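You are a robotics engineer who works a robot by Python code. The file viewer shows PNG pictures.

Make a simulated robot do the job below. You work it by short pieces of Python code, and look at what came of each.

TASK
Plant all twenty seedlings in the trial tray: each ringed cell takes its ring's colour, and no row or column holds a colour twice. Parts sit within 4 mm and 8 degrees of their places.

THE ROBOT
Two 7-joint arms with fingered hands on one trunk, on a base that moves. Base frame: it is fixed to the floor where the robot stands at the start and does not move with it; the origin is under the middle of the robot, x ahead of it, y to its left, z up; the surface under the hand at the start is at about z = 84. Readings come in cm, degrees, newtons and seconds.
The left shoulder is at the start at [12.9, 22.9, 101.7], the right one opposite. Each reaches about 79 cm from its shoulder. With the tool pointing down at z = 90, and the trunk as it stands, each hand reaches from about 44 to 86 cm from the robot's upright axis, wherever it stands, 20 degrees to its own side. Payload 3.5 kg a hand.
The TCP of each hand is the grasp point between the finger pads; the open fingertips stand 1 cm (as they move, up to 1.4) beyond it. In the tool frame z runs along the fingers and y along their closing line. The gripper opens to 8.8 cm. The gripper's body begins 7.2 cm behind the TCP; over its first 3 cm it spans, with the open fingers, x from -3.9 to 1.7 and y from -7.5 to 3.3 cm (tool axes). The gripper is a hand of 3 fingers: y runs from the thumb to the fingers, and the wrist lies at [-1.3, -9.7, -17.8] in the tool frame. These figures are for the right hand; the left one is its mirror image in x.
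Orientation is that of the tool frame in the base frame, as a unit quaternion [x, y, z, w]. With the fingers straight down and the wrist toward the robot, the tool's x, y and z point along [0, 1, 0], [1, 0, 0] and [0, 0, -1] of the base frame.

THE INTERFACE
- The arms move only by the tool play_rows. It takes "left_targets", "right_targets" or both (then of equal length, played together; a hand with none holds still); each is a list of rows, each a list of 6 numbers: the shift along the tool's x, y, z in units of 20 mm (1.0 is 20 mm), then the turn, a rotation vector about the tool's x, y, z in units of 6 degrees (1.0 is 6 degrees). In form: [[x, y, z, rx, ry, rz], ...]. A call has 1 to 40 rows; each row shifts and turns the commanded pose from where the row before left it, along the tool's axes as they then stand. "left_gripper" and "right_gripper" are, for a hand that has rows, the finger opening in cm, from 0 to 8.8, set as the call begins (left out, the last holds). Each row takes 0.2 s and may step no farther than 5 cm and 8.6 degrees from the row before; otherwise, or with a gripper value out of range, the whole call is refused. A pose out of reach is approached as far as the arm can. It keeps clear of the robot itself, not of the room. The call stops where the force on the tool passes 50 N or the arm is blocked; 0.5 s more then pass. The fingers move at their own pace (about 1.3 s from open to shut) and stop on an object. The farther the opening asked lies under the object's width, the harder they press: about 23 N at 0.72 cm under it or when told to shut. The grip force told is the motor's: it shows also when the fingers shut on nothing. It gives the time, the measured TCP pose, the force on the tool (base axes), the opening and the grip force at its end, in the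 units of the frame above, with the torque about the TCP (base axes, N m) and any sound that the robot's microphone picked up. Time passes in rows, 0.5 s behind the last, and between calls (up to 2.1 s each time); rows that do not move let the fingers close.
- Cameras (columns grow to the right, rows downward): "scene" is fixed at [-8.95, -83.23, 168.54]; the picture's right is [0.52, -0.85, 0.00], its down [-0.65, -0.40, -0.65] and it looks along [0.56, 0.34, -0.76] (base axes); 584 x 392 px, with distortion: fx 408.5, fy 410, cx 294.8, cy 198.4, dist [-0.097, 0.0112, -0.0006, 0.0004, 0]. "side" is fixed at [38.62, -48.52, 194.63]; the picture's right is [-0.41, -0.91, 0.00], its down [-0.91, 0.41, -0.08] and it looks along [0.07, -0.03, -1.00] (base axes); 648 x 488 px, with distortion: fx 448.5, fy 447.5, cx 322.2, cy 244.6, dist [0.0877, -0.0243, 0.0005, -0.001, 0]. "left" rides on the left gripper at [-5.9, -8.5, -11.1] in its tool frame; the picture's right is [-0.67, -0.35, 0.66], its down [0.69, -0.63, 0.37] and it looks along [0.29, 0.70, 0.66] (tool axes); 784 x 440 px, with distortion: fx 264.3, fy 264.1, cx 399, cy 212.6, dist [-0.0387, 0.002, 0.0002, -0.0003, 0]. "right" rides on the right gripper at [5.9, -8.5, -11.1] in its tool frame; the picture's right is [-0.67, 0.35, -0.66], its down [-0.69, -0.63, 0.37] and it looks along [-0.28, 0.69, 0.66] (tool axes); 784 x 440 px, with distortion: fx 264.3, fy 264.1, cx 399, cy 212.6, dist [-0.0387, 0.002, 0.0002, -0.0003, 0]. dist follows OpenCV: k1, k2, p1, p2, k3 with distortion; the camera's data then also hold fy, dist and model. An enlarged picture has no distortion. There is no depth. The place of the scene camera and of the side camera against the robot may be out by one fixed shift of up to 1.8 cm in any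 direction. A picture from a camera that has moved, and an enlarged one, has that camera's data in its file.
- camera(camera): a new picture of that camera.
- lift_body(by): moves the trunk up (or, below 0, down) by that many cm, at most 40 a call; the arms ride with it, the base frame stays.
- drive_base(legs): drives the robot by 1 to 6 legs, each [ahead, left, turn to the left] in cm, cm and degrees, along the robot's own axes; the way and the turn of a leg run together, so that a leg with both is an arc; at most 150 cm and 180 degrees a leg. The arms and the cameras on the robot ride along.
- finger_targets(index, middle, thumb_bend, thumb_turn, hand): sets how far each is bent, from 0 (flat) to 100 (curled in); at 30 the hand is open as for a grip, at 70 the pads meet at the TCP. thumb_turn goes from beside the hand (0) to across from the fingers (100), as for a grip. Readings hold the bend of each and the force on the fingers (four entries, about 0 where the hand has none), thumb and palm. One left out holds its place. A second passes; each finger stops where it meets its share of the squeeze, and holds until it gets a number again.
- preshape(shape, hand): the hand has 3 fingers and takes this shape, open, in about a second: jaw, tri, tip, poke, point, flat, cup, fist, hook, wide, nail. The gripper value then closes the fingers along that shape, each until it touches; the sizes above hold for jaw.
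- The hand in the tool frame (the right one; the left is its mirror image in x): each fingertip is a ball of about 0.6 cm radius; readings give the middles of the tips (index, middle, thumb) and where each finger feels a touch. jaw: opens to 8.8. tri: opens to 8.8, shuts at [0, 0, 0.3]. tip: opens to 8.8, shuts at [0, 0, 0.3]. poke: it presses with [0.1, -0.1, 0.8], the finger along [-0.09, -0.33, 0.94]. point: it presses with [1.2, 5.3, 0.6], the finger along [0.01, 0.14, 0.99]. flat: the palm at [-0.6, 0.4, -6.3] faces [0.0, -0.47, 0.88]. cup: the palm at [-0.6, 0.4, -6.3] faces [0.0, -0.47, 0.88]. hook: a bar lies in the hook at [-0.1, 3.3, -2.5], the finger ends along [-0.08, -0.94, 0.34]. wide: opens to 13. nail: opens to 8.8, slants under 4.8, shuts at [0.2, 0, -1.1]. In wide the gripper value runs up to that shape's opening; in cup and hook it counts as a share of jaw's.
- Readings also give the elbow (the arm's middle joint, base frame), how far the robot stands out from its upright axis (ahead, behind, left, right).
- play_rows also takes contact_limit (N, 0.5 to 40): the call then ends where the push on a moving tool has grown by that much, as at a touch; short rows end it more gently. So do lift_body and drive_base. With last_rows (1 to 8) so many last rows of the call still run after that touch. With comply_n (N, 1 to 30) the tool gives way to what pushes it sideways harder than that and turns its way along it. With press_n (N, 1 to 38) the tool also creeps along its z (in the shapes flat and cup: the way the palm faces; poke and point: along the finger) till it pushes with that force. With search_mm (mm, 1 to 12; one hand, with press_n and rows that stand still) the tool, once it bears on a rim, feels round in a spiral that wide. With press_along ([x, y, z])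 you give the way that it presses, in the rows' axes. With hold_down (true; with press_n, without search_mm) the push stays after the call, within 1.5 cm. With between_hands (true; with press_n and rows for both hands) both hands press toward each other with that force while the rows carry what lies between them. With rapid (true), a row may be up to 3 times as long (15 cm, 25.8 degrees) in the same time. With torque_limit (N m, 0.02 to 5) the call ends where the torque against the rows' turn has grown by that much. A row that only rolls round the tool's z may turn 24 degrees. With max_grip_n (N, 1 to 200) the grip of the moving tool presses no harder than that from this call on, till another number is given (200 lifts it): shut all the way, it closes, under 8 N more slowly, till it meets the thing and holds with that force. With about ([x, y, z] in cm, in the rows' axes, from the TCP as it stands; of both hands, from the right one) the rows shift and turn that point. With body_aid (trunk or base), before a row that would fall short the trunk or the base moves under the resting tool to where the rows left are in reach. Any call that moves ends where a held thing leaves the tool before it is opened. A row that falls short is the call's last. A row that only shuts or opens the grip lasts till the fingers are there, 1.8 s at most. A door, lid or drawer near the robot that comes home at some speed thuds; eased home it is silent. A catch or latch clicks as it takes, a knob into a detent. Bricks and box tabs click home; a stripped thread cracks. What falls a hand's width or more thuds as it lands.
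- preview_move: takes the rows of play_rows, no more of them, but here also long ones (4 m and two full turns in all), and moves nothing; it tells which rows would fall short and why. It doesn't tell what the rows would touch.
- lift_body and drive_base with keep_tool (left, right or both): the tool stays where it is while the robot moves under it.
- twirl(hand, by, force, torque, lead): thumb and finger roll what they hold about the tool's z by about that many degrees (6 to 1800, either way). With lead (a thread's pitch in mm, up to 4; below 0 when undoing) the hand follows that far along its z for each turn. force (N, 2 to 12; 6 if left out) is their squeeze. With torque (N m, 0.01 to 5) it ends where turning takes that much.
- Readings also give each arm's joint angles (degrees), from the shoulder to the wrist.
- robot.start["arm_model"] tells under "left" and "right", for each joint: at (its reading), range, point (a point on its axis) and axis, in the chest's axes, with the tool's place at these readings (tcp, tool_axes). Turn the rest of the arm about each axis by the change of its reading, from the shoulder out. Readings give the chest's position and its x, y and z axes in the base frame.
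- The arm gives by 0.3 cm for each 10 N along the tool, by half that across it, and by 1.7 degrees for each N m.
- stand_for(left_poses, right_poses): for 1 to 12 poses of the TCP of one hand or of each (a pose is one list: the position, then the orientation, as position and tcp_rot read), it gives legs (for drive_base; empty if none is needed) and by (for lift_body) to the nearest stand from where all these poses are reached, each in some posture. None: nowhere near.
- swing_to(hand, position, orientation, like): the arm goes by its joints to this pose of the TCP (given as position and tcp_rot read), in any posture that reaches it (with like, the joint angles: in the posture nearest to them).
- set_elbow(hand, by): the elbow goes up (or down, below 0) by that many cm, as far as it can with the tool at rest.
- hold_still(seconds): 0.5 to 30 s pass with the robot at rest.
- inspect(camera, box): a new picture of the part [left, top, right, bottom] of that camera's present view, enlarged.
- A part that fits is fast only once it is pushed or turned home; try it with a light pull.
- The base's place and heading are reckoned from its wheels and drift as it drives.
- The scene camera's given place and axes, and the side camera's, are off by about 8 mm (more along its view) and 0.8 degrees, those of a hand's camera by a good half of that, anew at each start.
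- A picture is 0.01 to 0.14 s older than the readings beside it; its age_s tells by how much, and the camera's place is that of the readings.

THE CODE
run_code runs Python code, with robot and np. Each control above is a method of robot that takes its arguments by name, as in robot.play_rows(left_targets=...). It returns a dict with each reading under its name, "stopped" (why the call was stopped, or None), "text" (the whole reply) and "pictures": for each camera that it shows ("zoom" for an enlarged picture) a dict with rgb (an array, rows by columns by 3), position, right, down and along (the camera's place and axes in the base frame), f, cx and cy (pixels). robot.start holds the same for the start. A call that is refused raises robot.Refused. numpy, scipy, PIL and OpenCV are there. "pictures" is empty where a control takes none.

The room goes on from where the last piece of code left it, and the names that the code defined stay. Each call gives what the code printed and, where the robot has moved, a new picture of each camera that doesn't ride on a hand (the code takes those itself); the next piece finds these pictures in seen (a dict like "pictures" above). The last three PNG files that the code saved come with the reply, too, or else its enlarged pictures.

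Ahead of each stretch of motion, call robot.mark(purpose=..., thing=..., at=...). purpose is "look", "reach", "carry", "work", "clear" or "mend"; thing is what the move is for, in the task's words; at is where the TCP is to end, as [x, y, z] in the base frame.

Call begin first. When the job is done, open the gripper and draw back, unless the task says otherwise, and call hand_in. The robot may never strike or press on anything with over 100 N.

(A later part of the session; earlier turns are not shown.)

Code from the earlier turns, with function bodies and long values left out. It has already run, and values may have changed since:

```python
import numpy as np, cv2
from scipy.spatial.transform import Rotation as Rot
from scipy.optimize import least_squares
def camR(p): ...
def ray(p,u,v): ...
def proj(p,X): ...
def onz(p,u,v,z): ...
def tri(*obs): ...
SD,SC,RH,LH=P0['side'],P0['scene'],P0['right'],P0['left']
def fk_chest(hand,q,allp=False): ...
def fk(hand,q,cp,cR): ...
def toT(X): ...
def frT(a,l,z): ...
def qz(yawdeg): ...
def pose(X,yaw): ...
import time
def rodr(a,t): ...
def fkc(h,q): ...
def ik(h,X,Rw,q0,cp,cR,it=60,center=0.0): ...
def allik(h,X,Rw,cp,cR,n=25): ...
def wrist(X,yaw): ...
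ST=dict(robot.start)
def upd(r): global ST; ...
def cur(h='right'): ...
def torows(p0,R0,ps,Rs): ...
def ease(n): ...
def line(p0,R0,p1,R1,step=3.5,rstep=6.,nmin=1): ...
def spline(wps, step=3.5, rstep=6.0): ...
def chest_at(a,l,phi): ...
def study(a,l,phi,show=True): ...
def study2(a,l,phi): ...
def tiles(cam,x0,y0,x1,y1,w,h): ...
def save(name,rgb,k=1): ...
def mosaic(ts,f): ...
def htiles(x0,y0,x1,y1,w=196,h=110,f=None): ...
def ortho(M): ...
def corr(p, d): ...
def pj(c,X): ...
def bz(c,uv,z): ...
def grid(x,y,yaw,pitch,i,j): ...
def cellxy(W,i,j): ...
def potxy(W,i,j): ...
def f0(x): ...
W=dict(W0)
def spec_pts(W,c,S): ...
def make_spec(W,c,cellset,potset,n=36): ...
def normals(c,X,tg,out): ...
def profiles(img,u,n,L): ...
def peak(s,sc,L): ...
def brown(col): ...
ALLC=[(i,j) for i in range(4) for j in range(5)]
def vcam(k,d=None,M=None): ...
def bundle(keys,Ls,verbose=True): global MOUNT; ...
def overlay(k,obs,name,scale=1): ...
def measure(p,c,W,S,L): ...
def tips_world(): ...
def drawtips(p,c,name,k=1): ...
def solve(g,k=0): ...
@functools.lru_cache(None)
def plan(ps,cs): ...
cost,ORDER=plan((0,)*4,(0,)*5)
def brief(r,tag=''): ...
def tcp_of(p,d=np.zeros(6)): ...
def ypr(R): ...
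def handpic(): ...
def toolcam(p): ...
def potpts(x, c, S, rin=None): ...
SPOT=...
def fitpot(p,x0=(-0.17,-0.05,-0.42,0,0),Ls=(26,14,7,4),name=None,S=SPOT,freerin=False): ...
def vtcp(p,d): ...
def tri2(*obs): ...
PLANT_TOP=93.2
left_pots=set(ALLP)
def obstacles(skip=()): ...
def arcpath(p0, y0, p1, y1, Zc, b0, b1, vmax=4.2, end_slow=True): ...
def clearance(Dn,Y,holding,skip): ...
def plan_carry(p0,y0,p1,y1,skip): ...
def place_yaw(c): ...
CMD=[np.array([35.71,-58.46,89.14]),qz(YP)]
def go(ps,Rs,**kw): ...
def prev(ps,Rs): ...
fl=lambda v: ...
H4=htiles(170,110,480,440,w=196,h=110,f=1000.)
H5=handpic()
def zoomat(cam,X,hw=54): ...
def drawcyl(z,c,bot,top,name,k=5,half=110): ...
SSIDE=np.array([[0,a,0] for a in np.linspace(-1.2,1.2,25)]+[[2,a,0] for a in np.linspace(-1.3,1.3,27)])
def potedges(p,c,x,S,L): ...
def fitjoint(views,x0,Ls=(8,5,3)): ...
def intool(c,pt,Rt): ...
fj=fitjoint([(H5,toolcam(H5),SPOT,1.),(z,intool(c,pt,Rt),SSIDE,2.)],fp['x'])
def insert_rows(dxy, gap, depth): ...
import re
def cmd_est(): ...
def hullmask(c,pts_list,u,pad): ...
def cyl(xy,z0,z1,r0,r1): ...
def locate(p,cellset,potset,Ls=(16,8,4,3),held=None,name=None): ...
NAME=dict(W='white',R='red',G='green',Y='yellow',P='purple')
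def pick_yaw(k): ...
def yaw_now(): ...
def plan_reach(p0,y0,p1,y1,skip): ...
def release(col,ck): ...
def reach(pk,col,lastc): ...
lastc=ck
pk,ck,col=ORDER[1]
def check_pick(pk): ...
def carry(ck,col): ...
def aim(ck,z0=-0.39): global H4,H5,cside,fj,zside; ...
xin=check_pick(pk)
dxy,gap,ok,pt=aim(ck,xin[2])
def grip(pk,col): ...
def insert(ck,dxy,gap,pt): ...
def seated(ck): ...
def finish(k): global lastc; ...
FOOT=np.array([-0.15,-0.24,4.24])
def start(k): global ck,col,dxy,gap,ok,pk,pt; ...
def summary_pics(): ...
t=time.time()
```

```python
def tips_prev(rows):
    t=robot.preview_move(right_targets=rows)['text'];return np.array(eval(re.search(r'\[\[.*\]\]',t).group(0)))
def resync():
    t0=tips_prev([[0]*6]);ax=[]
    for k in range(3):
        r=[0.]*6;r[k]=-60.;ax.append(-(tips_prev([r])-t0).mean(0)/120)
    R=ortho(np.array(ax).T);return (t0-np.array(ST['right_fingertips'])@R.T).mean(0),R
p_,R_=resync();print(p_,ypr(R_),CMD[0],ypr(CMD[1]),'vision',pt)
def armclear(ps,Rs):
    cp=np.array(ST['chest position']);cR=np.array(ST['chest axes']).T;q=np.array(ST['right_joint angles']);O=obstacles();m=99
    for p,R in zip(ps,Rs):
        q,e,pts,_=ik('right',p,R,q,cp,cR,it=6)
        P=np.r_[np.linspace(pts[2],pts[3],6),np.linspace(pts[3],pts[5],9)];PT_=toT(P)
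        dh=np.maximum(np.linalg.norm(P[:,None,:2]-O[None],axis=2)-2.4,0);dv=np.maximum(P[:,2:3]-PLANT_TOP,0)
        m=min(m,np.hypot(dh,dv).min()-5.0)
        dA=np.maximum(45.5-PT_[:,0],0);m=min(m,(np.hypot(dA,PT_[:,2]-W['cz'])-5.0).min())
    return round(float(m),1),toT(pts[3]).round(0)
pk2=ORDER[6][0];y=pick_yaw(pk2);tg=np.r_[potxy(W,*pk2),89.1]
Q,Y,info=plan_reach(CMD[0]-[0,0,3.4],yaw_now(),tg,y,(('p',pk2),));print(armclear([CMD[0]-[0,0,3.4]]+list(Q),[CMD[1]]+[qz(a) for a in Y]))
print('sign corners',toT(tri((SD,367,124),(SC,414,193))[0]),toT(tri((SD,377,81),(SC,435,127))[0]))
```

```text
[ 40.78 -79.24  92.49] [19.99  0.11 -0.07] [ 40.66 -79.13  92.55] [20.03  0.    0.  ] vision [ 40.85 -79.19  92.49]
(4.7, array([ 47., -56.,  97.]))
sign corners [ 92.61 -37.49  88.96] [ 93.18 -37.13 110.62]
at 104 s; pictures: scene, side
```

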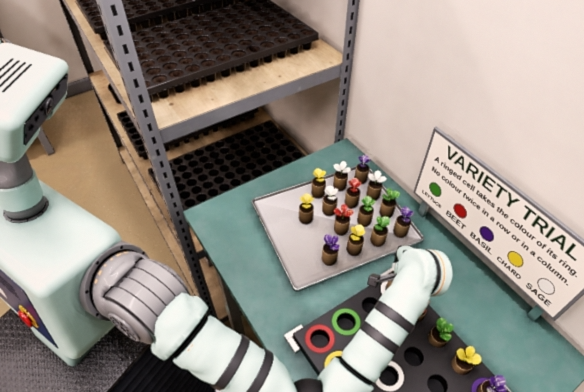

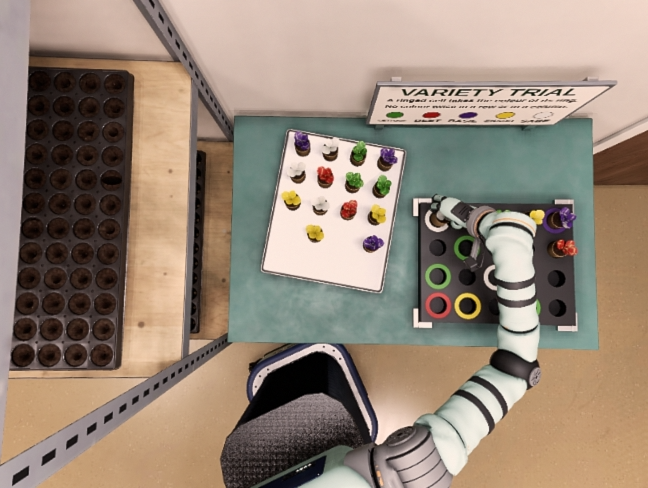

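```python
VOFF=np.array([0.05,0.04,0.0]);POT_IN_TOOL=np.array([-0.2,-0.05,0]);FOOT=np.array([-0.15,-0.2,4.24])
def sync():
    p_,R_=resync();CMD[:]=[p_+VOFF,R_]
def reach(pk,col,lastc):
    sync()
    y=pick_yaw(pk);tg=np.r_[potxy(W,*pk),W['pz']+W['ph']-0.40]-qz(y)@POT_IN_TOOL
    Q,Y,info=plan_reach(CMD[0],yaw_now(),tg,y,(('p',pk),('c',lastc)));Rs=[qz(a) for a in Y];ac=armclear(Q,Rs)
    if ac[0]<3.3:
        robot.mark(purpose='reach',thing=NAME[col]+' seedling (elbow clear of the tray)',at=fl(CMD[0]))
        r=upd(robot.set_elbow(hand='right',by=9));brief(r,'  elbow raised');sync()
        Q,Y,info=plan_reach(CMD[0],yaw_now(),tg,y,(('p',pk),('c',lastc)));Rs=[qz(a) for a in Y];ac=armclear(Q,Rs)
    pv=prev(Q,Rs);print('reach',pk,col,info,len(Q),pv.split('\n')[0],'arm',ac)
    assert pv.startswith('every') and info[0]!='tight' and ac[0]>2.5
    robot.mark(purpose='reach',thing=NAME[col]+' seedling',at=fl(tg))
    r=go(Q,Rs);brief(r);assert not r['stopped'];return tg
def carry(ck,col):
    yc=place_yaw(ck);hov=np.r_[cellxy(W,*ck),W['cz']+0.9]-qz(yc)@FOOT
    Q,Y,info=plan_carry(CMD[0],yaw_now(),hov,yc,());Rs=[qz(a) for a in Y];pv=prev(Q,Rs);ac=armclear(list(Q)+[hov-[0,0,3.5]],Rs+Rs[-1:])
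    print('carry',ck,col,info,len(Q),pv.split('\n')[0],'arm',ac)
    assert pv.startswith('every') and info[0]!='tight' and ac[0]>2
    robot.mark(purpose='carry',thing=NAME[col]+' seedling',at=fl(hov-[0,0,3.45]))
    r=go(Q,Rs);brief(r);assert not r['stopped']
for k in (6,7,8):
    finish(k-1);start(k)
summary_pics()
```

```text
insert stopped in row 11  of 11 F [0.2, 0.0, 2.3] depth 2.49 moved [-0.04 -0.08] n 86 w 3.02
--- 6
reach (3, 1) Y (95.5, (1.2, 2), (2, 3), np.float64(0.46)) 16 every row is in reach arm (4.6, array([ 47., -56.,  97.]))
 t 111.9 stop None pos [49.1, -51.1, 89.1] q [0.619, 0.785, 0.0, 0.001] F [0.5, 0.4, 0.3] w 6.15 g 0.0 ff [0.0, 0.1, 0.1, 0.0, 0.1, 0.1] j [35, 52, -17, 115, 74, -97, 57] elb [ 47. -57.  97.]
  last rim offset (array([ 0.04, -0.08]), 31)
  pot in tool [-0.22 -0.09 -0.49] n 35 0.26 tcp [ 49.16 -51.01  89.02] [13.53  0.1  -0.06]
  grip w 3.16 ff [4.5, 2.6, 0.1, 0.0, 7.2, 0.0] touch [[0.4, 1.48, 0.28], [-0.82, 1.63, 0.3], [-0.09, -2.08, 0.25]]
carry (1, 2) Y (98.5, (6, 10), (5, 8), np.float64(0.96)) 19 every row is in reach arm (5.2, array([ 32., -68.,  96.]))
 t 118.3 stop None pos [28.7, -88.72, 92.5] q [0.572, 0.82, 0.0, -0.001] F [-0.2, -0.9, 0.2] w 2.99 g 7.7 ff [4.8, 3.4, 0.0, 0.1, 7.9, 0.0] j [-5, 56, 54, 87, 120, -118, -7] elb [ 33. -69.  98.]
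  tray n 389 0.63 tcp-cmd [ 0.04 -0.1  -0.1 ] [20.15 -0.04  0.1 ] | hand [-0.21 -0.48 -0.56 -0.96  0.86] [23, 16, 29] | joint [-0.23 -0.41 -0.49 -0.43  0.82] [[22, 16, 27], [24, 0, 21]] | dxy [0.13 0.18] tilt [-0.08 -1.02] gap 0.9
  insert no stop of 11 F [0.2, -0.6, 2.9] depth 2.46 moved [0.25 0.28] n 223 w 3.02
--- 7
reach (3, 3) P (95.5, (1.2, 2), (2, 3), np.float64(0.43)) 16 every row is in reach arm (5.3, array([ 38., -64.,  95.]))
 t 125.9 stop None pos [41.27, -62.24, 89.16] q [0.62, 0.785, -0.001, 0.001] F [0.7, 0.9, -0.3] w 5.98 g 0.1 ff [0.0, 0.0, 0.0, 0.0, 0.1, 0.0] j [10, 53, 12, 123, 85, -98, 40] elb [ 38. -64.  95.]
  last rim offset (array([ 0.09, -0.07]), 27)
  pot in tool [-0.13 -0.03 -0.43] n 29 0.16 tcp [ 41.45 -62.32  89.08] [13.61  0.13 -0.1 ]
  grip w 3.11 ff [3.3, 2.2, 0.0, 0.0, 4.9, 0.0] touch [[0.3, 1.65, 0.3], [-0.83, 1.68, 0.4], [-0.06, -1.94, 0.28]]
carry (1, 0) P (95.5, (6, 10), (5, 8), np.float64(1.08)) 11 every row is in reach arm (5.4, array([ 32., -66.,  94.]))
 t 130.5 stop None pos [34.59, -76.47, 92.67] q [0.572, 0.821, -0.001, 0.0] F [0.1, -0.6, -0.5] w 3.01 g 8.0 ff [4.9, 3.1, 0.0, 0.1, 7.6, 0.0] j [-3, 54, 41, 110, 111, -107, 12] elb [ 34. -68.  97.]
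  tray n 201 0.74 tcp-cmd [ 0.12 -0.16  0.1 ] [20.4   0.18 -0.01] | hand [-0.28 -0.36 -0.46  0.13 -0.03] [22, 16, 29] | joint [-0.31 -0.29 -0.36  0.64  0.09] [[22, 16, 29], [22, 0, 21]] | dxy [-0.06  0.35] tilt [0.45 0.16] gap 0.97
  insert stopped in row 11  of 11 F [0.4, -0.2, 0.7] depth 2.49 moved [-0.11  0.44] n 131 w 3.02
--- 8
reach (2, 1) W (95.5, (1.2, 2), (2, 3), np.float64(0.38)) 16 every row is in reach arm (4.3, array([ 48., -54.,  97.]))
 t 138.2 stop None pos [54.61, -55.14, 89.13] q [0.618, 0.787, -0.001, 0.0] F [-0.2, 0.6, 0.5] w 5.99 g 0.2 ff [0.1, 0.0, 0.1, 0.1, 0.0, 0.0] j [39, 48, -12, 100, 75, -94, 43] elb [ 48. -54.  97.]
  last rim offset (array([-0.08,  0.05]), 31)
  pot in tool [-0.08  0.06 -0.48] n 62 0.31 tcp [ 54.65 -55.02  89.02] [13.67 -0.04 -0.03]
  grip w 3.09 ff [5.1, 2.8, 0.0, 0.0, 8.3, 0.0] touch [[0.42, 1.77, 0.33], [-0.83, 1.71, 0.31], [0.02, -2.09, 0.3]]
carry (1, 3) W (99.2, (5, 5), (4, 4), np.float64(0.82)) 21 every row is in reach arm (4.9, array([ 34., -68.,  98.]))
 t 145.6 stop None pos [25.79, -94.87, 92.6] q [0.574, 0.819, 0.0, -0.002] F [0.5, 0.5, -0.4] w 3.06 g 8.1 ff [5.1, 3.0, 0.0, 0.0, 8.0, 0.0] j [-1, 60, 60, 70, 120, -126, -15] elb [ 35. -69. 100.]
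  tray n 238 0.63 tcp-cmd [ 0.01 -0.07  0.02] [20.03 -0.22  0.03] | hand [-0.06 -0.27 -0.53 -0.78  0.84] [21, 16, 30] | joint [-0.09 -0.21 -0.47 -0.09  0.91] [[22, 16, 24], [24, 0, 22]] | dxy [ 0.05 -0.05] tilt [ 0.44 -0.93] gap 1.0
at 146 s; pictures: scene, side, c.png, a.png, b.png
```

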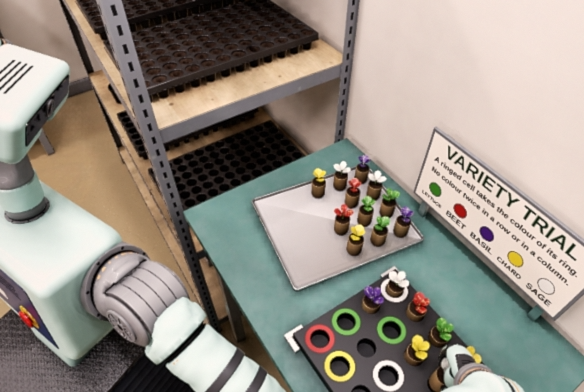

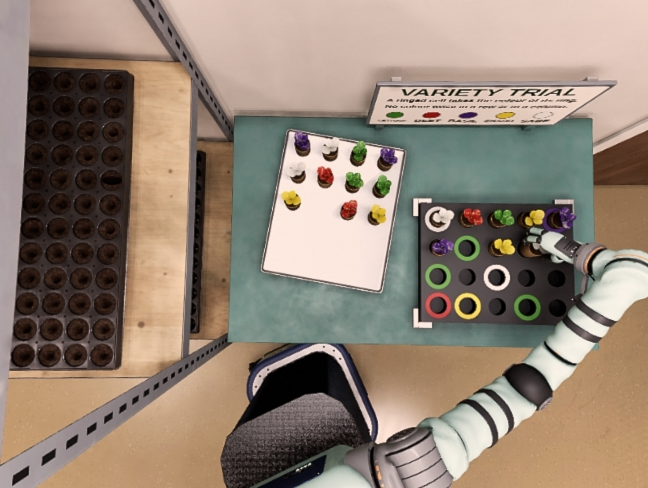

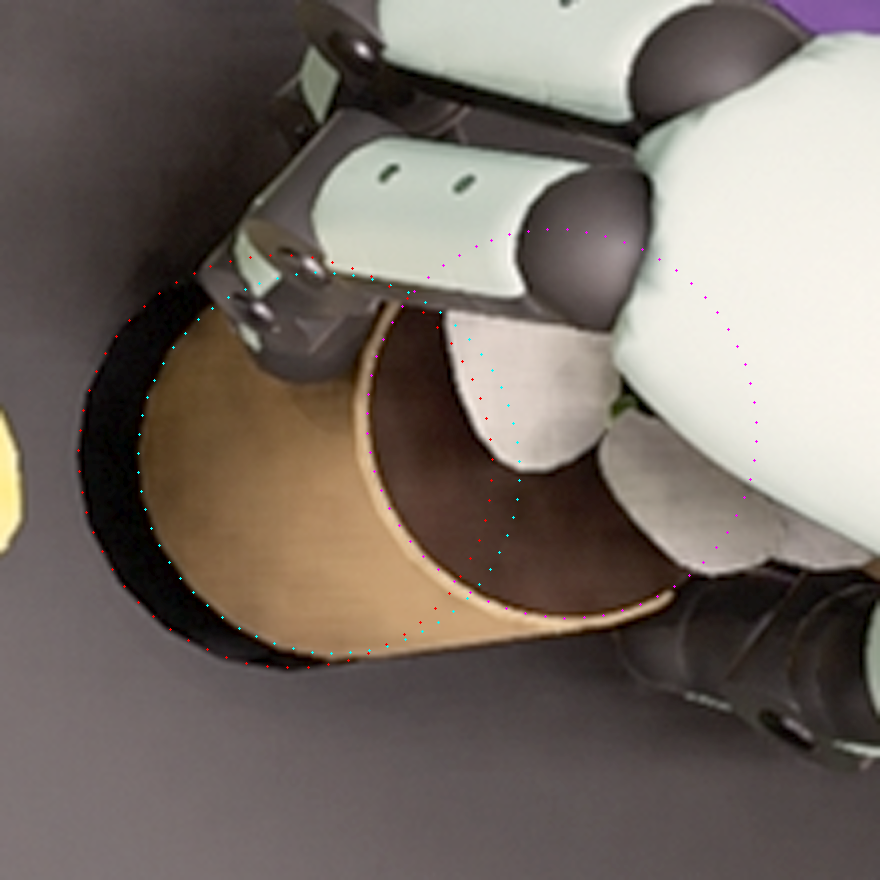

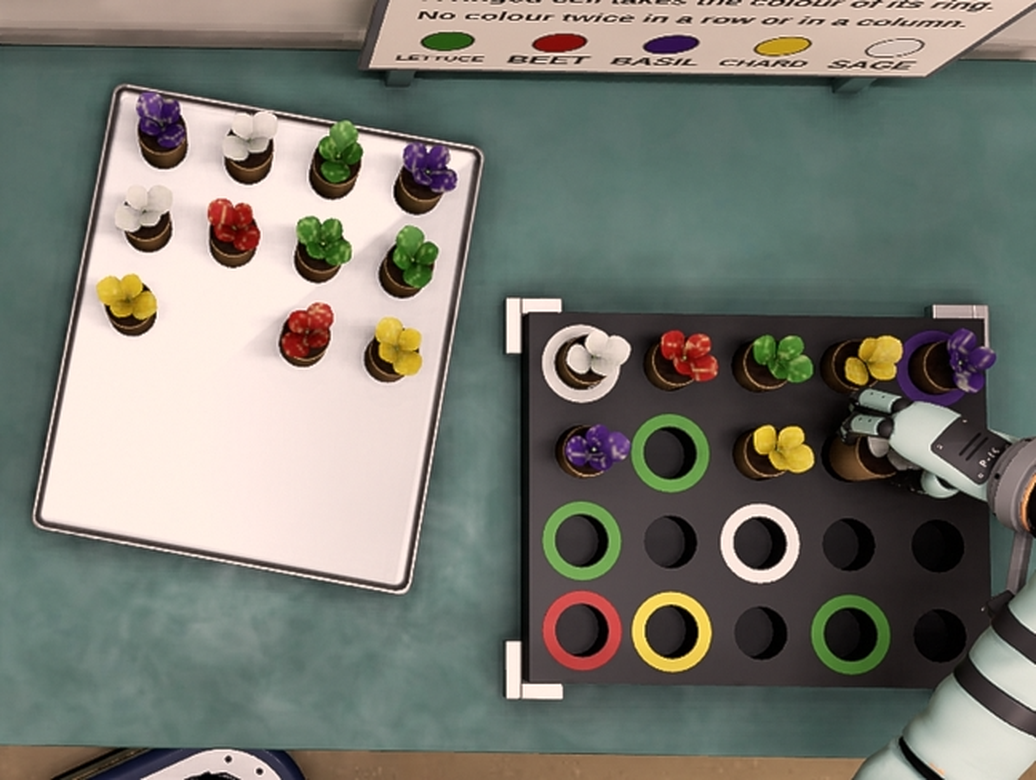

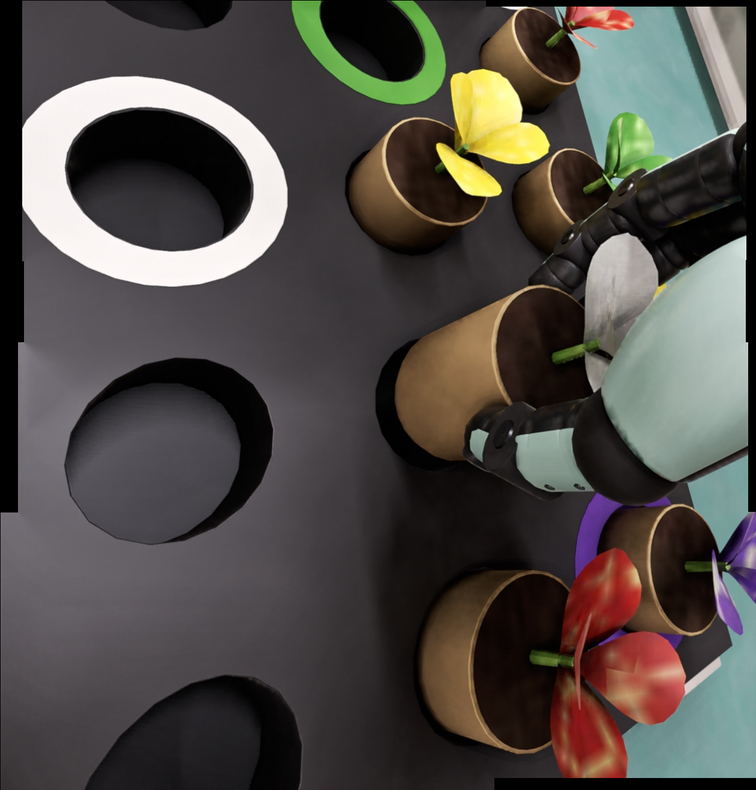

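```python
def finish(k):
    global lastc
    pk,ck,col=ORDER[k];insert(ck,dxy+0.45*(pt-CMD[0])[:2],gap,pt);release(col,ck);lastc=ck
for k in (9,10,11):
    finish(k-1);start(k)
summary_pics()
```

```text
insert stopped in row 11  of 11 F [0.3, 0.5, -0.3] depth 2.37 moved [ 0.08 -0.06] n 137 w 2.9
--- 9
  elbow raised t 150.8 stop None pos [25.96, -94.89, 89.14] q [0.574, 0.819, -0.001, -0.002] F [0.6, -0.1, 0.0] w 6.16 g 0.1 ff [0.1, 0.0, 0.0, 0.0, 0.1, 0.0] j [-24, 72, 41, 68, 134, -88, -37] elb [ 31. -73. 106.]
reach (2, 3) Y (95.5, (1.2, 2), (2, 3), np.float64(0.4)) 18 every row is in reach arm (9.7, array([ 46., -58., 126.]))
 t 154.8 stop None pos [46.94, -66.05, 89.05] q [0.617, 0.787, 0.0, -0.001] F [0.6, 0.4, 0.0] w 6.18 g 0.1 ff [0.1, 0.1, 0.0, 0.0, 0.0, 0.0] j [-48, 134, 22, 102, 118, -9, 8] elb [ 46. -59. 126.]
  last rim offset (array([ 0.06, -0.12]), 31)
  pot in tool [-0.25 -0.   -0.48] n 34 0.27 tcp [ 46.99 -66.05  89.03] [13.78 -0.06  0.09]
  grip w 2.97 ff [2.7, 2.8, 0.1, 0.0, 5.9, 0.1] touch [[0.44, 1.29, 0.3], [-0.81, 1.39, 0.28], [0.01, -2.29, 0.32]]
carry (2, 4) Y (98.5, (6, 10), (5, 8), np.float64(0.84)) 19 every row is in reach arm (10.9, array([ 28., -73., 104.]))
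 t 161.0 stop None pos [16.78, -98.12, 92.51] q [0.572, 0.821, 0.0, -0.002] F [0.8, 0.4, -1.3] w 2.91 g 5.8 ff [3.0, 2.9, 0.0, 0.0, 5.5, 0.0] j [-28, 66, 60, 63, 136, -110, -35] elb [ 28. -74. 106.]
  tray n 277 0.57 tcp-cmd [ 0.12  0.01 -0.05] [20.39 -0.17  0.23] | hand [-0.17 -0.6  -0.61  1.22  1.4 ] [20, 16, 29] | joint [-0.21 -0.51 -0.51  1.91  1.4 ] [[18, 16, 24], [24, 0, 20]] | dxy [0.3 0.1] tilt [ 2.44 -0.87] gap 0.97
  insert stopped in row 11  of 11 F [0.6, 0.4, 1.5] depth 2.41 moved [0.26 0.08] n 171 w 2.97
--- 10
reach (1, 3) G (95.5, (1.2, 2), (2, 3), np.float64(0.39)) 20 every row is in reach arm (8.0, array([ 46., -63., 105.]))
 t 169.7 stop None pos [52.49, -69.84, 89.06] q [0.619, 0.786, 0.0, -0.002] F [0.1, 0.1, 0.1] w 6.08 g 0.1 ff [0.1, 0.1, 0.0, 0.1, 0.1, 0.0] j [32, 72, -16, 89, 94, -69, 18] elb [ 46. -63. 105.]
  last rim offset (array([-0.04, -0.1 ]), 31)
  pot in tool [-0.3   0.05 -0.46] n 45 0.36 tcp [ 52.53 -69.84  89.05] [13.55 -0.12  0.19]
  grip w 3.19 ff [4.2, 3.1, 0.0, 0.0, 6.8, 0.0] touch [[0.41, 1.48, 0.3], [-0.79, 1.71, 0.36], [-0.07, -1.97, 0.13]]
carry (1, 1) G (98.5, (6, 10), (3, 3), np.float64(0.89)) 15 every row is in reach arm (8.9, array([ 29., -72., 104.]))
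 t 175.1 stop None pos [31.53, -82.29, 92.53] q [0.576, 0.818, -0.001, -0.003] F [0.5, 0.1, -0.5] w 2.83 g 8.2 ff [4.3, 3.5, 0.1, 0.0, 7.5, 0.0] j [-22, 67, 44, 100, 119, -87, -7] elb [ 30. -73. 104.]
  tray n 222 0.55 tcp-cmd [0.01 0.08 0.01] [19.8  -0.15  0.14] | hand [-0.37 -0.41 -0.48  0.53  0.16] [21, 16, 28] | joint [-0.4  -0.35 -0.4   1.1   0.29] [[19, 16, 29], [20, 0, 21]] | dxy [0.14 0.2 ] tilt [ 1.28 -0.04] gap 0.92
  insert stopped in row 11  of 11 F [-0.5, 0.9, 0.9] depth 2.39 moved [0.14 0.15] n 162 w 2.83
--- 11
reach (2, 2) R (95.5, (1.2, 2), (2, 3), np.float64(0.4)) 16 every row is in reach arm (9.0, array([ 47., -62., 105.]))
 t 183.7 stop None pos [50.88, -60.49, 89.19] q [0.619, 0.785, 0.001, -0.002] F [0.6, 0.1, 0.4] w 6.17 g 0.1 ff [0.0, 0.0, 0.0, 0.0, 0.0, 0.2] j [35, 72, -22, 106, 83, -72, 41] elb [ 47. -63. 105.]
  last rim offset (array([ 0.08, -0.1 ]), 30)
  pot in tool [-0.19  0.03 -0.39] n 27 0.11 tcp [ 50.81 -60.51  89.12] [13.5  -0.07  0.21]
  grip w 3.15 ff [1.2, 0.6, 0.1, 0.1, 2.0, 0.1] touch [[0.4, 1.41, 0.35], [-0.73, 1.4, 0.3], [-0.12, -2.29, 0.33]]
Traceback (most recent call last):
  File "code36", line 6, in <module>
    finish(k-1);start(k)
                ~~~~~^^^
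  File "code33", line 6, in start
    xin=check_pick(pk);grip(pk,col);carry(ck,col);dxy,gap,ok,pt=aim(ck,xin[2]);assert ok,'aim unsure'
                       ~~~~^^^^^^^^
  File "code32", line 6, in grip
    assert 2.8<r['right_gripper_width']<3.8 and ff[4]>2.5 and ff[0]+ff[1]>2.5,'bad grip';left_pots.discard(pk)
           ^^^^^^^^^^^^^^^^^^^^^^^^^^^^^^^^^^^^^^^^^^^^^^^^^^^^^^^^^^^^^^^^^^
AssertionError: bad grip
at 186 s; pictures: scene, side, b.png, c.png, a.png
```

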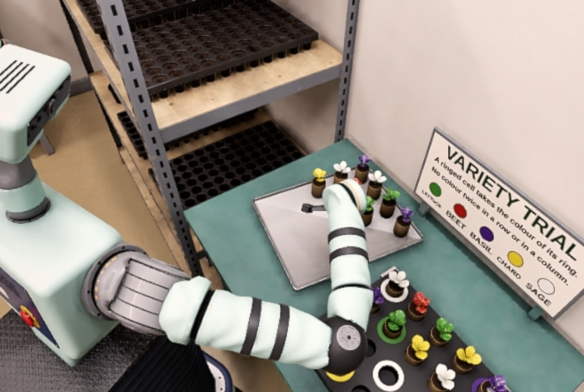

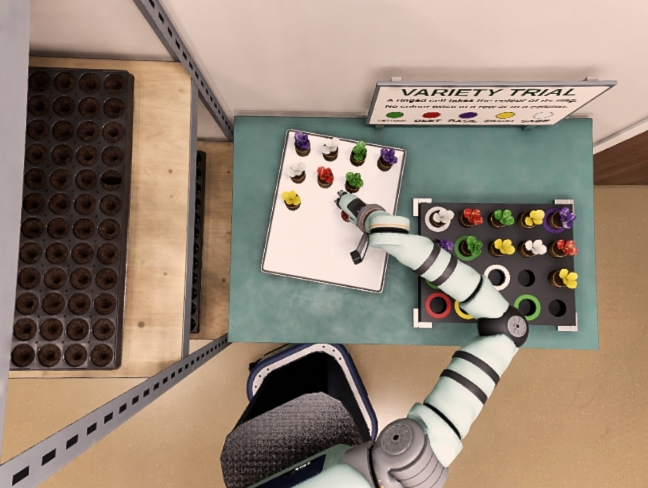

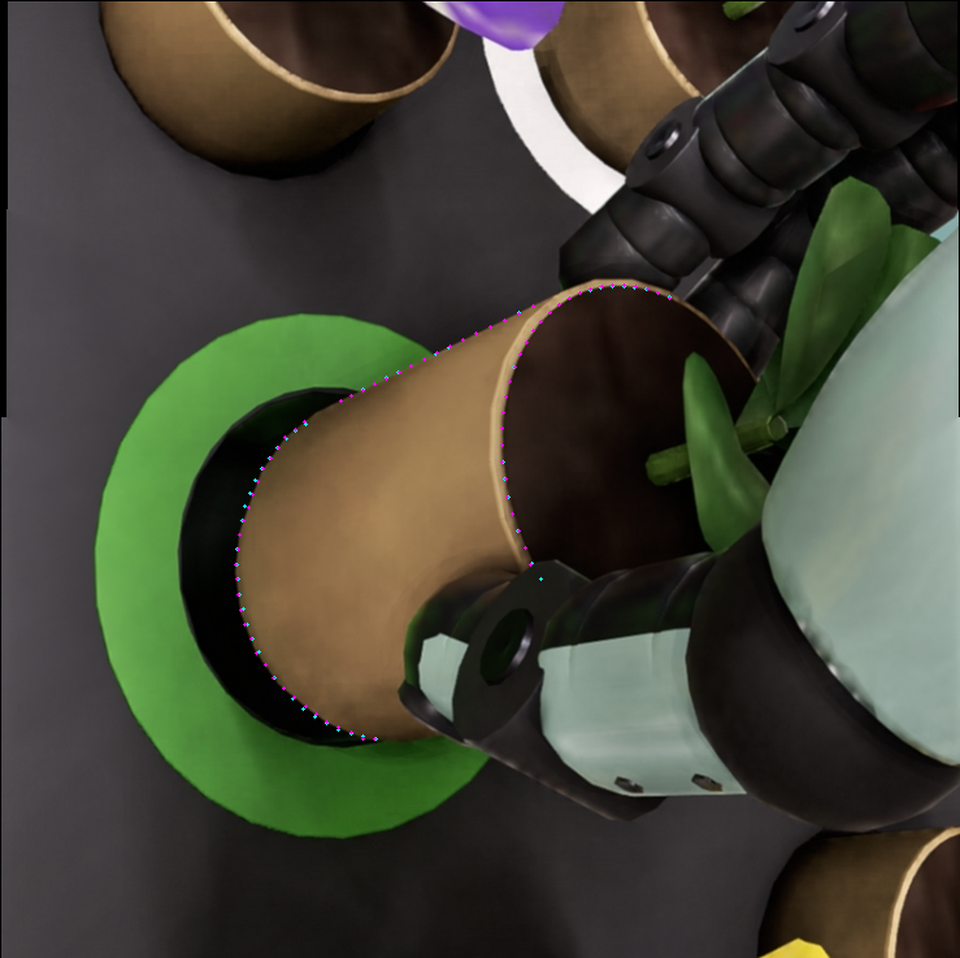

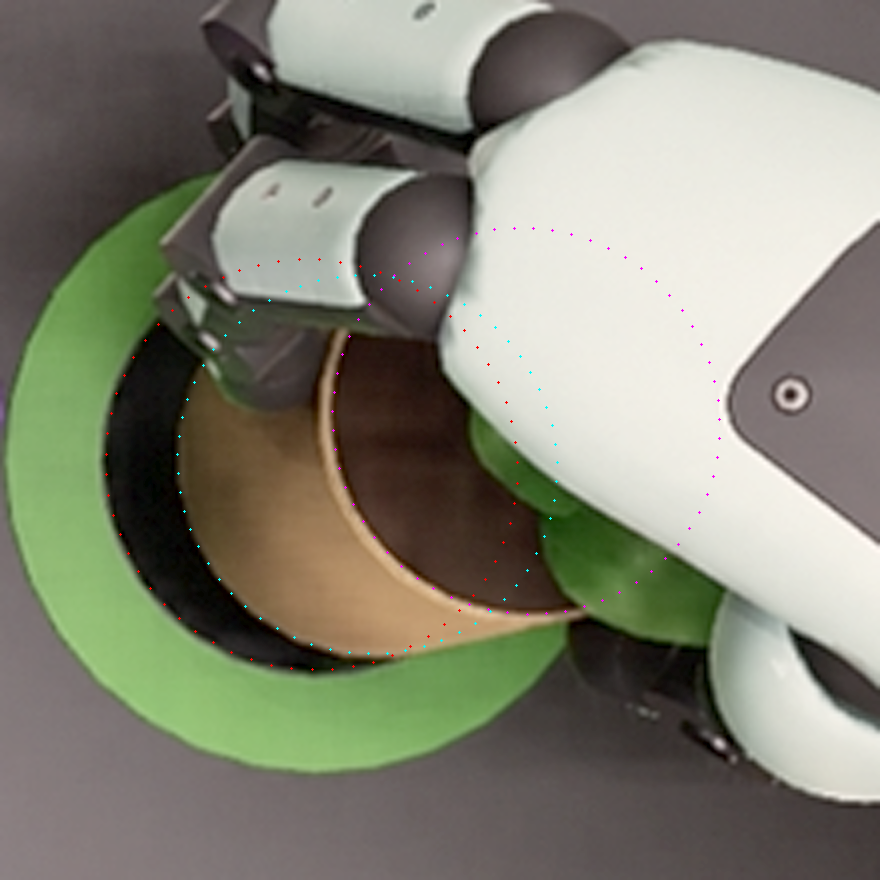

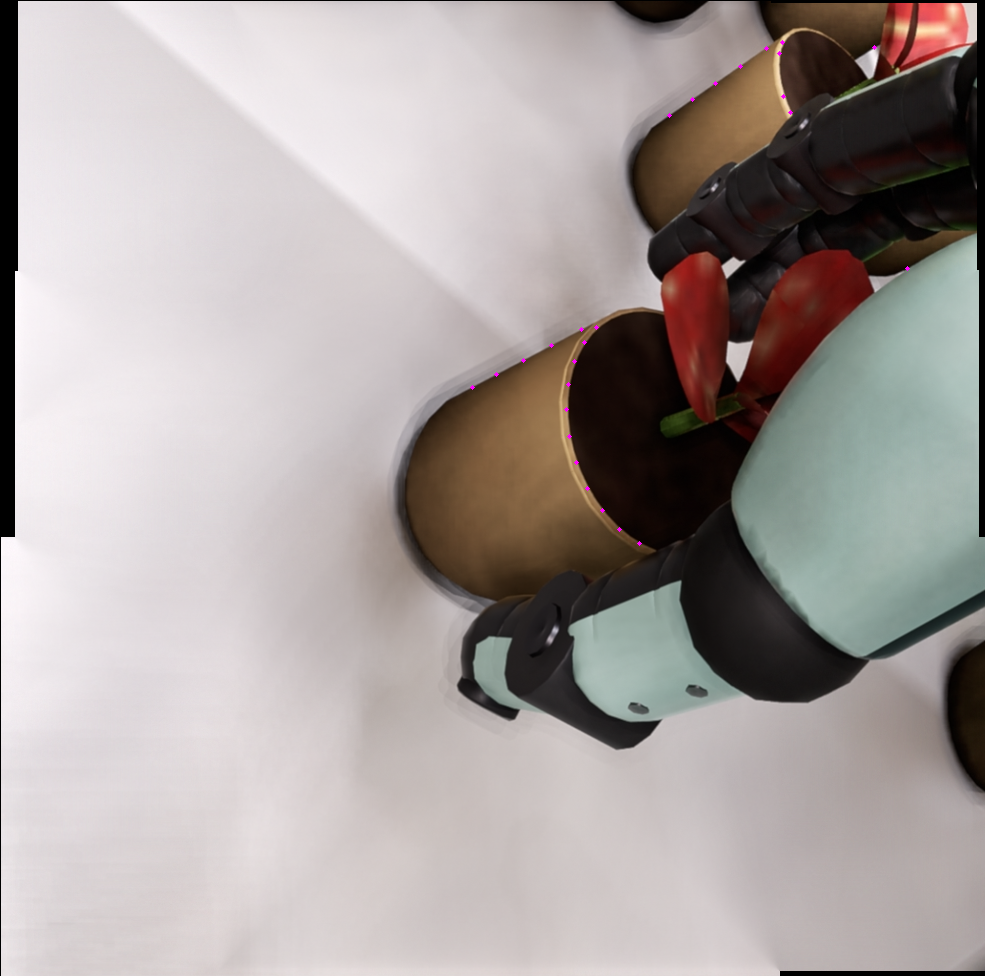

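```python
r=upd(robot.hold_still(seconds=0.5));brief(r);print(r.get('right_touch'),r['right_fingertips'])
H=handpic();save('a.png',H['rgb'])
```

```text
t 186.1 stop None pos [50.87, -60.48, 89.18] q [0.619, 0.785, 0.001, -0.002] F [0.4, 0.5, 0.3] w 2.99 g 5.6 ff [3.3, 2.2, 0.0, 0.0, 5.4, 0.0] j [35, 72, -22, 106, 83, -72, 41] elb [ 47. -63. 105.]
[[0.36, 1.39, 0.37], [-0.91, 1.41, 0.27], [0.0, -2.17, 0.29]] [[0.66, 1.8, 0.4], [-1.03, 1.85, 0.29], [0.04, -2.75, 0.24]]
at 186 s; pictures: scene, side, a.png
```

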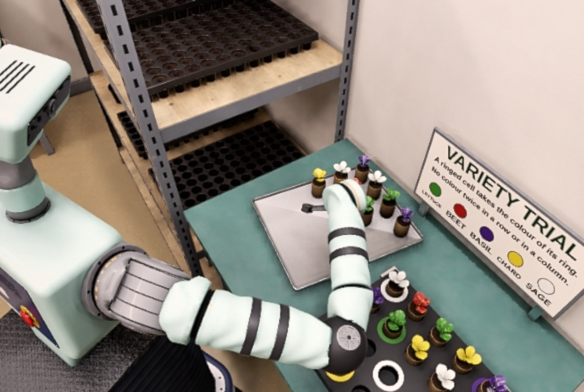

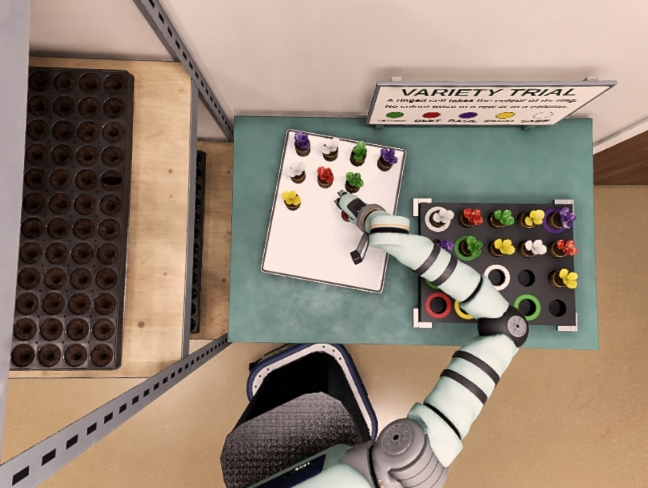

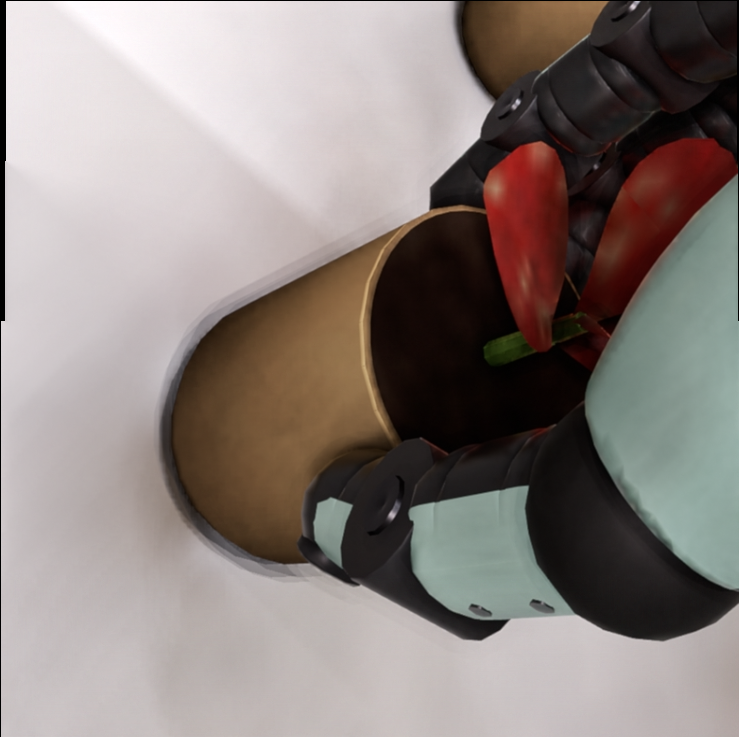

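```python
POT_IN_TOOL=np.array([-0.18,-0.2,0]);FOOT=np.array([-0.18,-0.36,4.22])
def grip(pk,col):
    robot.mark(purpose='reach',thing=NAME[col]+' seedling (close the fingers)',at=fl(CMD[0]))
    r=upd(robot.play_rows(right_targets=[[0]*6]*2,right_gripper=0,max_grip_n=8));ff=r['right_finger forces']
    if ff[4]<=2.5 or ff[0]+ff[1]<=2.5: r=upd(robot.hold_still(seconds=0.5));ff=r['right_finger forces']
    print('  grip w',r['right_gripper_width'],'ff',ff,'touch',r.get('right_touch'))
    assert 2.7<r['right_gripper_width']<3.8 and ff[4]>2.5 and ff[0]+ff[1]>2.5,'bad grip';left_pots.discard(pk)
def insert(ck,dxy,gap,pt):
    p0,R0=CMD[0].copy(),CMD[1].copy();axw=R0@fj['ax'];rv=np.cross(axw,[0,0,-1.])
    if np.degrees(np.linalg.norm(rv))<1.3: rv=rv*0
    piv=p0+R0@(0.8*fj['bot']+0.2*fj['top']);offs=insert_rows(dxy,gap,W['hd']-0.1);ps=[];Rs=[]
    for a,o in zip([0.6,1]+[1]*20,offs):
        Rc=Rot.from_rotvec(rv*a).as_matrix();ps.append(piv+Rc@(p0-piv)+o);Rs.append(Rc@R0)
    r=go(ps,Rs,contact_limit=4)
    if r['stopped']: CMD[0][2]=cmd_est()[2]
    H=htiles(230,110,480,440,w=196,h=110,f=1000.);d,n,me=locate(H,ALLC,[],held=cellxy(W,*ck));p2,R2=vtcp(H,d)
    depth=pt[2]-p2[2]-gap
    print('  insert',(r['stopped'] or 'no stop')[:18],'of',len(offs),'F',r['right_force'],'depth',round(depth,2),'moved',(p2-pt)[:2],'n',n,'w',r['right_gripper_width'],'turn',round(np.degrees(np.linalg.norm(rv)),1))
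    assert depth>2.2,'not down'
left_pots.discard(pk);carry(ck,col);dxy,gap,ok,pt=aim(ck,-0.39);assert ok
for k in (12,13):
    finish(k-1);start(k)
summary_pics()
```

```text
carry (2, 3) R (98.5, (6, 10), (5, 8), np.float64(0.79)) 19 every row is in reach arm (9.0, array([ 25., -72., 101.]))
 t 190.6 stop None pos [19.87, -91.95, 92.38] q [0.573, 0.82, 0.0, 0.001] F [-0.2, -0.6, -0.5] w 2.99 g 5.8 ff [3.7, 2.7, 0.1, 0.1, 5.6, 0.0] j [-28, 59, 61, 84, 130, -107, -22] elb [ 26. -72. 103.]
  tray n 349 0.57 tcp-cmd [ 0.09 -0.1  -0.02] [20.11 -0.09  0.03] | hand [-0.1  -0.66 -0.67 -1.51 -0.39] [20, 16, 18] | joint [-0.19 -0.44 -0.43  0.36  0.09] [[21, 16, 27], [21, 0, 19]] | dxy [0.01 0.14] tilt [0.46 0.01] gap 0.9
  insert stopped in row 11  of 11 F [-0.5, 0.4, 2.2] depth 2.48 moved [-0.01  0.13] n 223 w 2.99 turn 0.0
--- 12
reach (1, 2) G (95.5, (1.2, 2), (2, 3), np.float64(0.46)) 20 every row is in reach arm (6.8, array([ 49., -58., 103.]))
 t 199.5 stop None pos [56.51, -64.15, 89.06] q [0.618, 0.786, 0.0, -0.002] F [0.4, -0.4, -0.2] w 6.05 g 0.1 ff [0.0, 0.1, 0.0, 0.0, 0.0, 0.0] j [41, 62, -18, 86, 86, -77, 26] elb [ 49. -58. 103.]
  last rim offset (array([-0.04, -0.12]), 31)
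  pot in tool [-0.22 -0.12 -0.46] n 50 0.16 tcp [ 56.56 -64.27  89.05] [13.71  0.    0.17]
  grip w 3.11 ff [4.1, 2.9, 0.0, 0.1, 6.6, 0.0] touch [[0.37, 1.58, 0.2], [-0.83, 1.61, 0.28], [0.04, -1.98, 0.31]]
carry (2, 0) G (98.5, (6, 10), (4, 4), np.float64(0.8)) 16 every row is in reach arm (7.3, array([ 25., -71.,  99.]))
 t 205.1 stop None pos [28.45, -73.24, 92.52] q [0.573, 0.819, 0.001, 0.0] F [-1.1, 0.1, -0.3] w 3.05 g 8.5 ff [3.9, 3.8, 0.0, 0.1, 7.4, 0.0] j [-24, 56, 47, 123, 112, -93, 10] elb [ 26. -72. 100.]
  tray n 236 0.65 tcp-cmd [ 0.05 -0.04  0.06] [20.12  0.12  0.28] | hand [-0.26 -0.35 -0.52  0.02 -1.19] [27, 16, 29] | joint [-0.3  -0.25 -0.39  0.62 -0.98] [[21, 15, 29], [16, 0, 17]] | dxy [-0.19  0.17] tilt [0.12 0.85] gap 0.93
  insert stopped in row 11  of 11 F [0.0, 0.3, 1.5] depth 2.47 moved [-0.23  0.14] n 163 w 3.11 turn 0.0
--- 13
reach (0, 3) P (95.5, (1.2, 2), (2, 3), np.float64(0.47)) 16 every row is in reach arm (5.2, array([ 50., -57., 103.]))
 t 213.0 stop None pos [58.35, -73.8, 89.15] q [0.617, 0.787, 0.0, -0.001] F [0.1, 0.2, 0.8] w 5.95 g 0.1 ff [0.0, 0.0, 0.1, 0.0, 0.0, 0.0] j [45, 60, -10, 65, 92, -79, 4] elb [ 50. -57. 103.]
  last rim offset (array([-0.07, -0.02]), 23)
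  pot in tool [-0.14 -0.16 -0.39] n 30 0.19 tcp [ 58.38 -73.78  89.12] [13.74  0.01  0.18]
  grip w 3.14 ff [4.0, 3.0, 0.0, 0.0, 6.3, 0.0] touch [[0.4, 1.56, 0.36], [-0.83, 1.67, 0.38], [-0.03, -2.03, 0.17]]
carry (2, 1) P (98.5, (6, 10), (3, 3), np.float64(0.87)) 17 every row is in reach arm (5.5, array([ 24., -70.,  98.]))
 t 218.7 stop None pos [25.44, -79.62, 92.61] q [0.572, 0.82, 0.0, 0.001] F [-0.6, 0.5, 1.2] w 3.14 g 8.2 ff [4.3, 3.4, 0.1, 0.0, 7.5, 0.0] j [-24, 53, 55, 113, 120, -101, 0] elb [ 25. -71.  99.]
  tray n 294 0.71 tcp-cmd [-0.   -0.14 -0.02] [20.31  0.15  0.01] | hand [-0.2  -0.31 -0.47 -0.54 -0.88] [25, 16, 30] | joint [-0.24 -0.24 -0.36 -0.13 -0.63] [[21, 16, 30], [15, 0, 18]] | dxy [-0.16  0.18] tilt [-0.49  0.54] gap 0.83
at 219 s; pictures: scene, side, c.png, a.png, b.png
```

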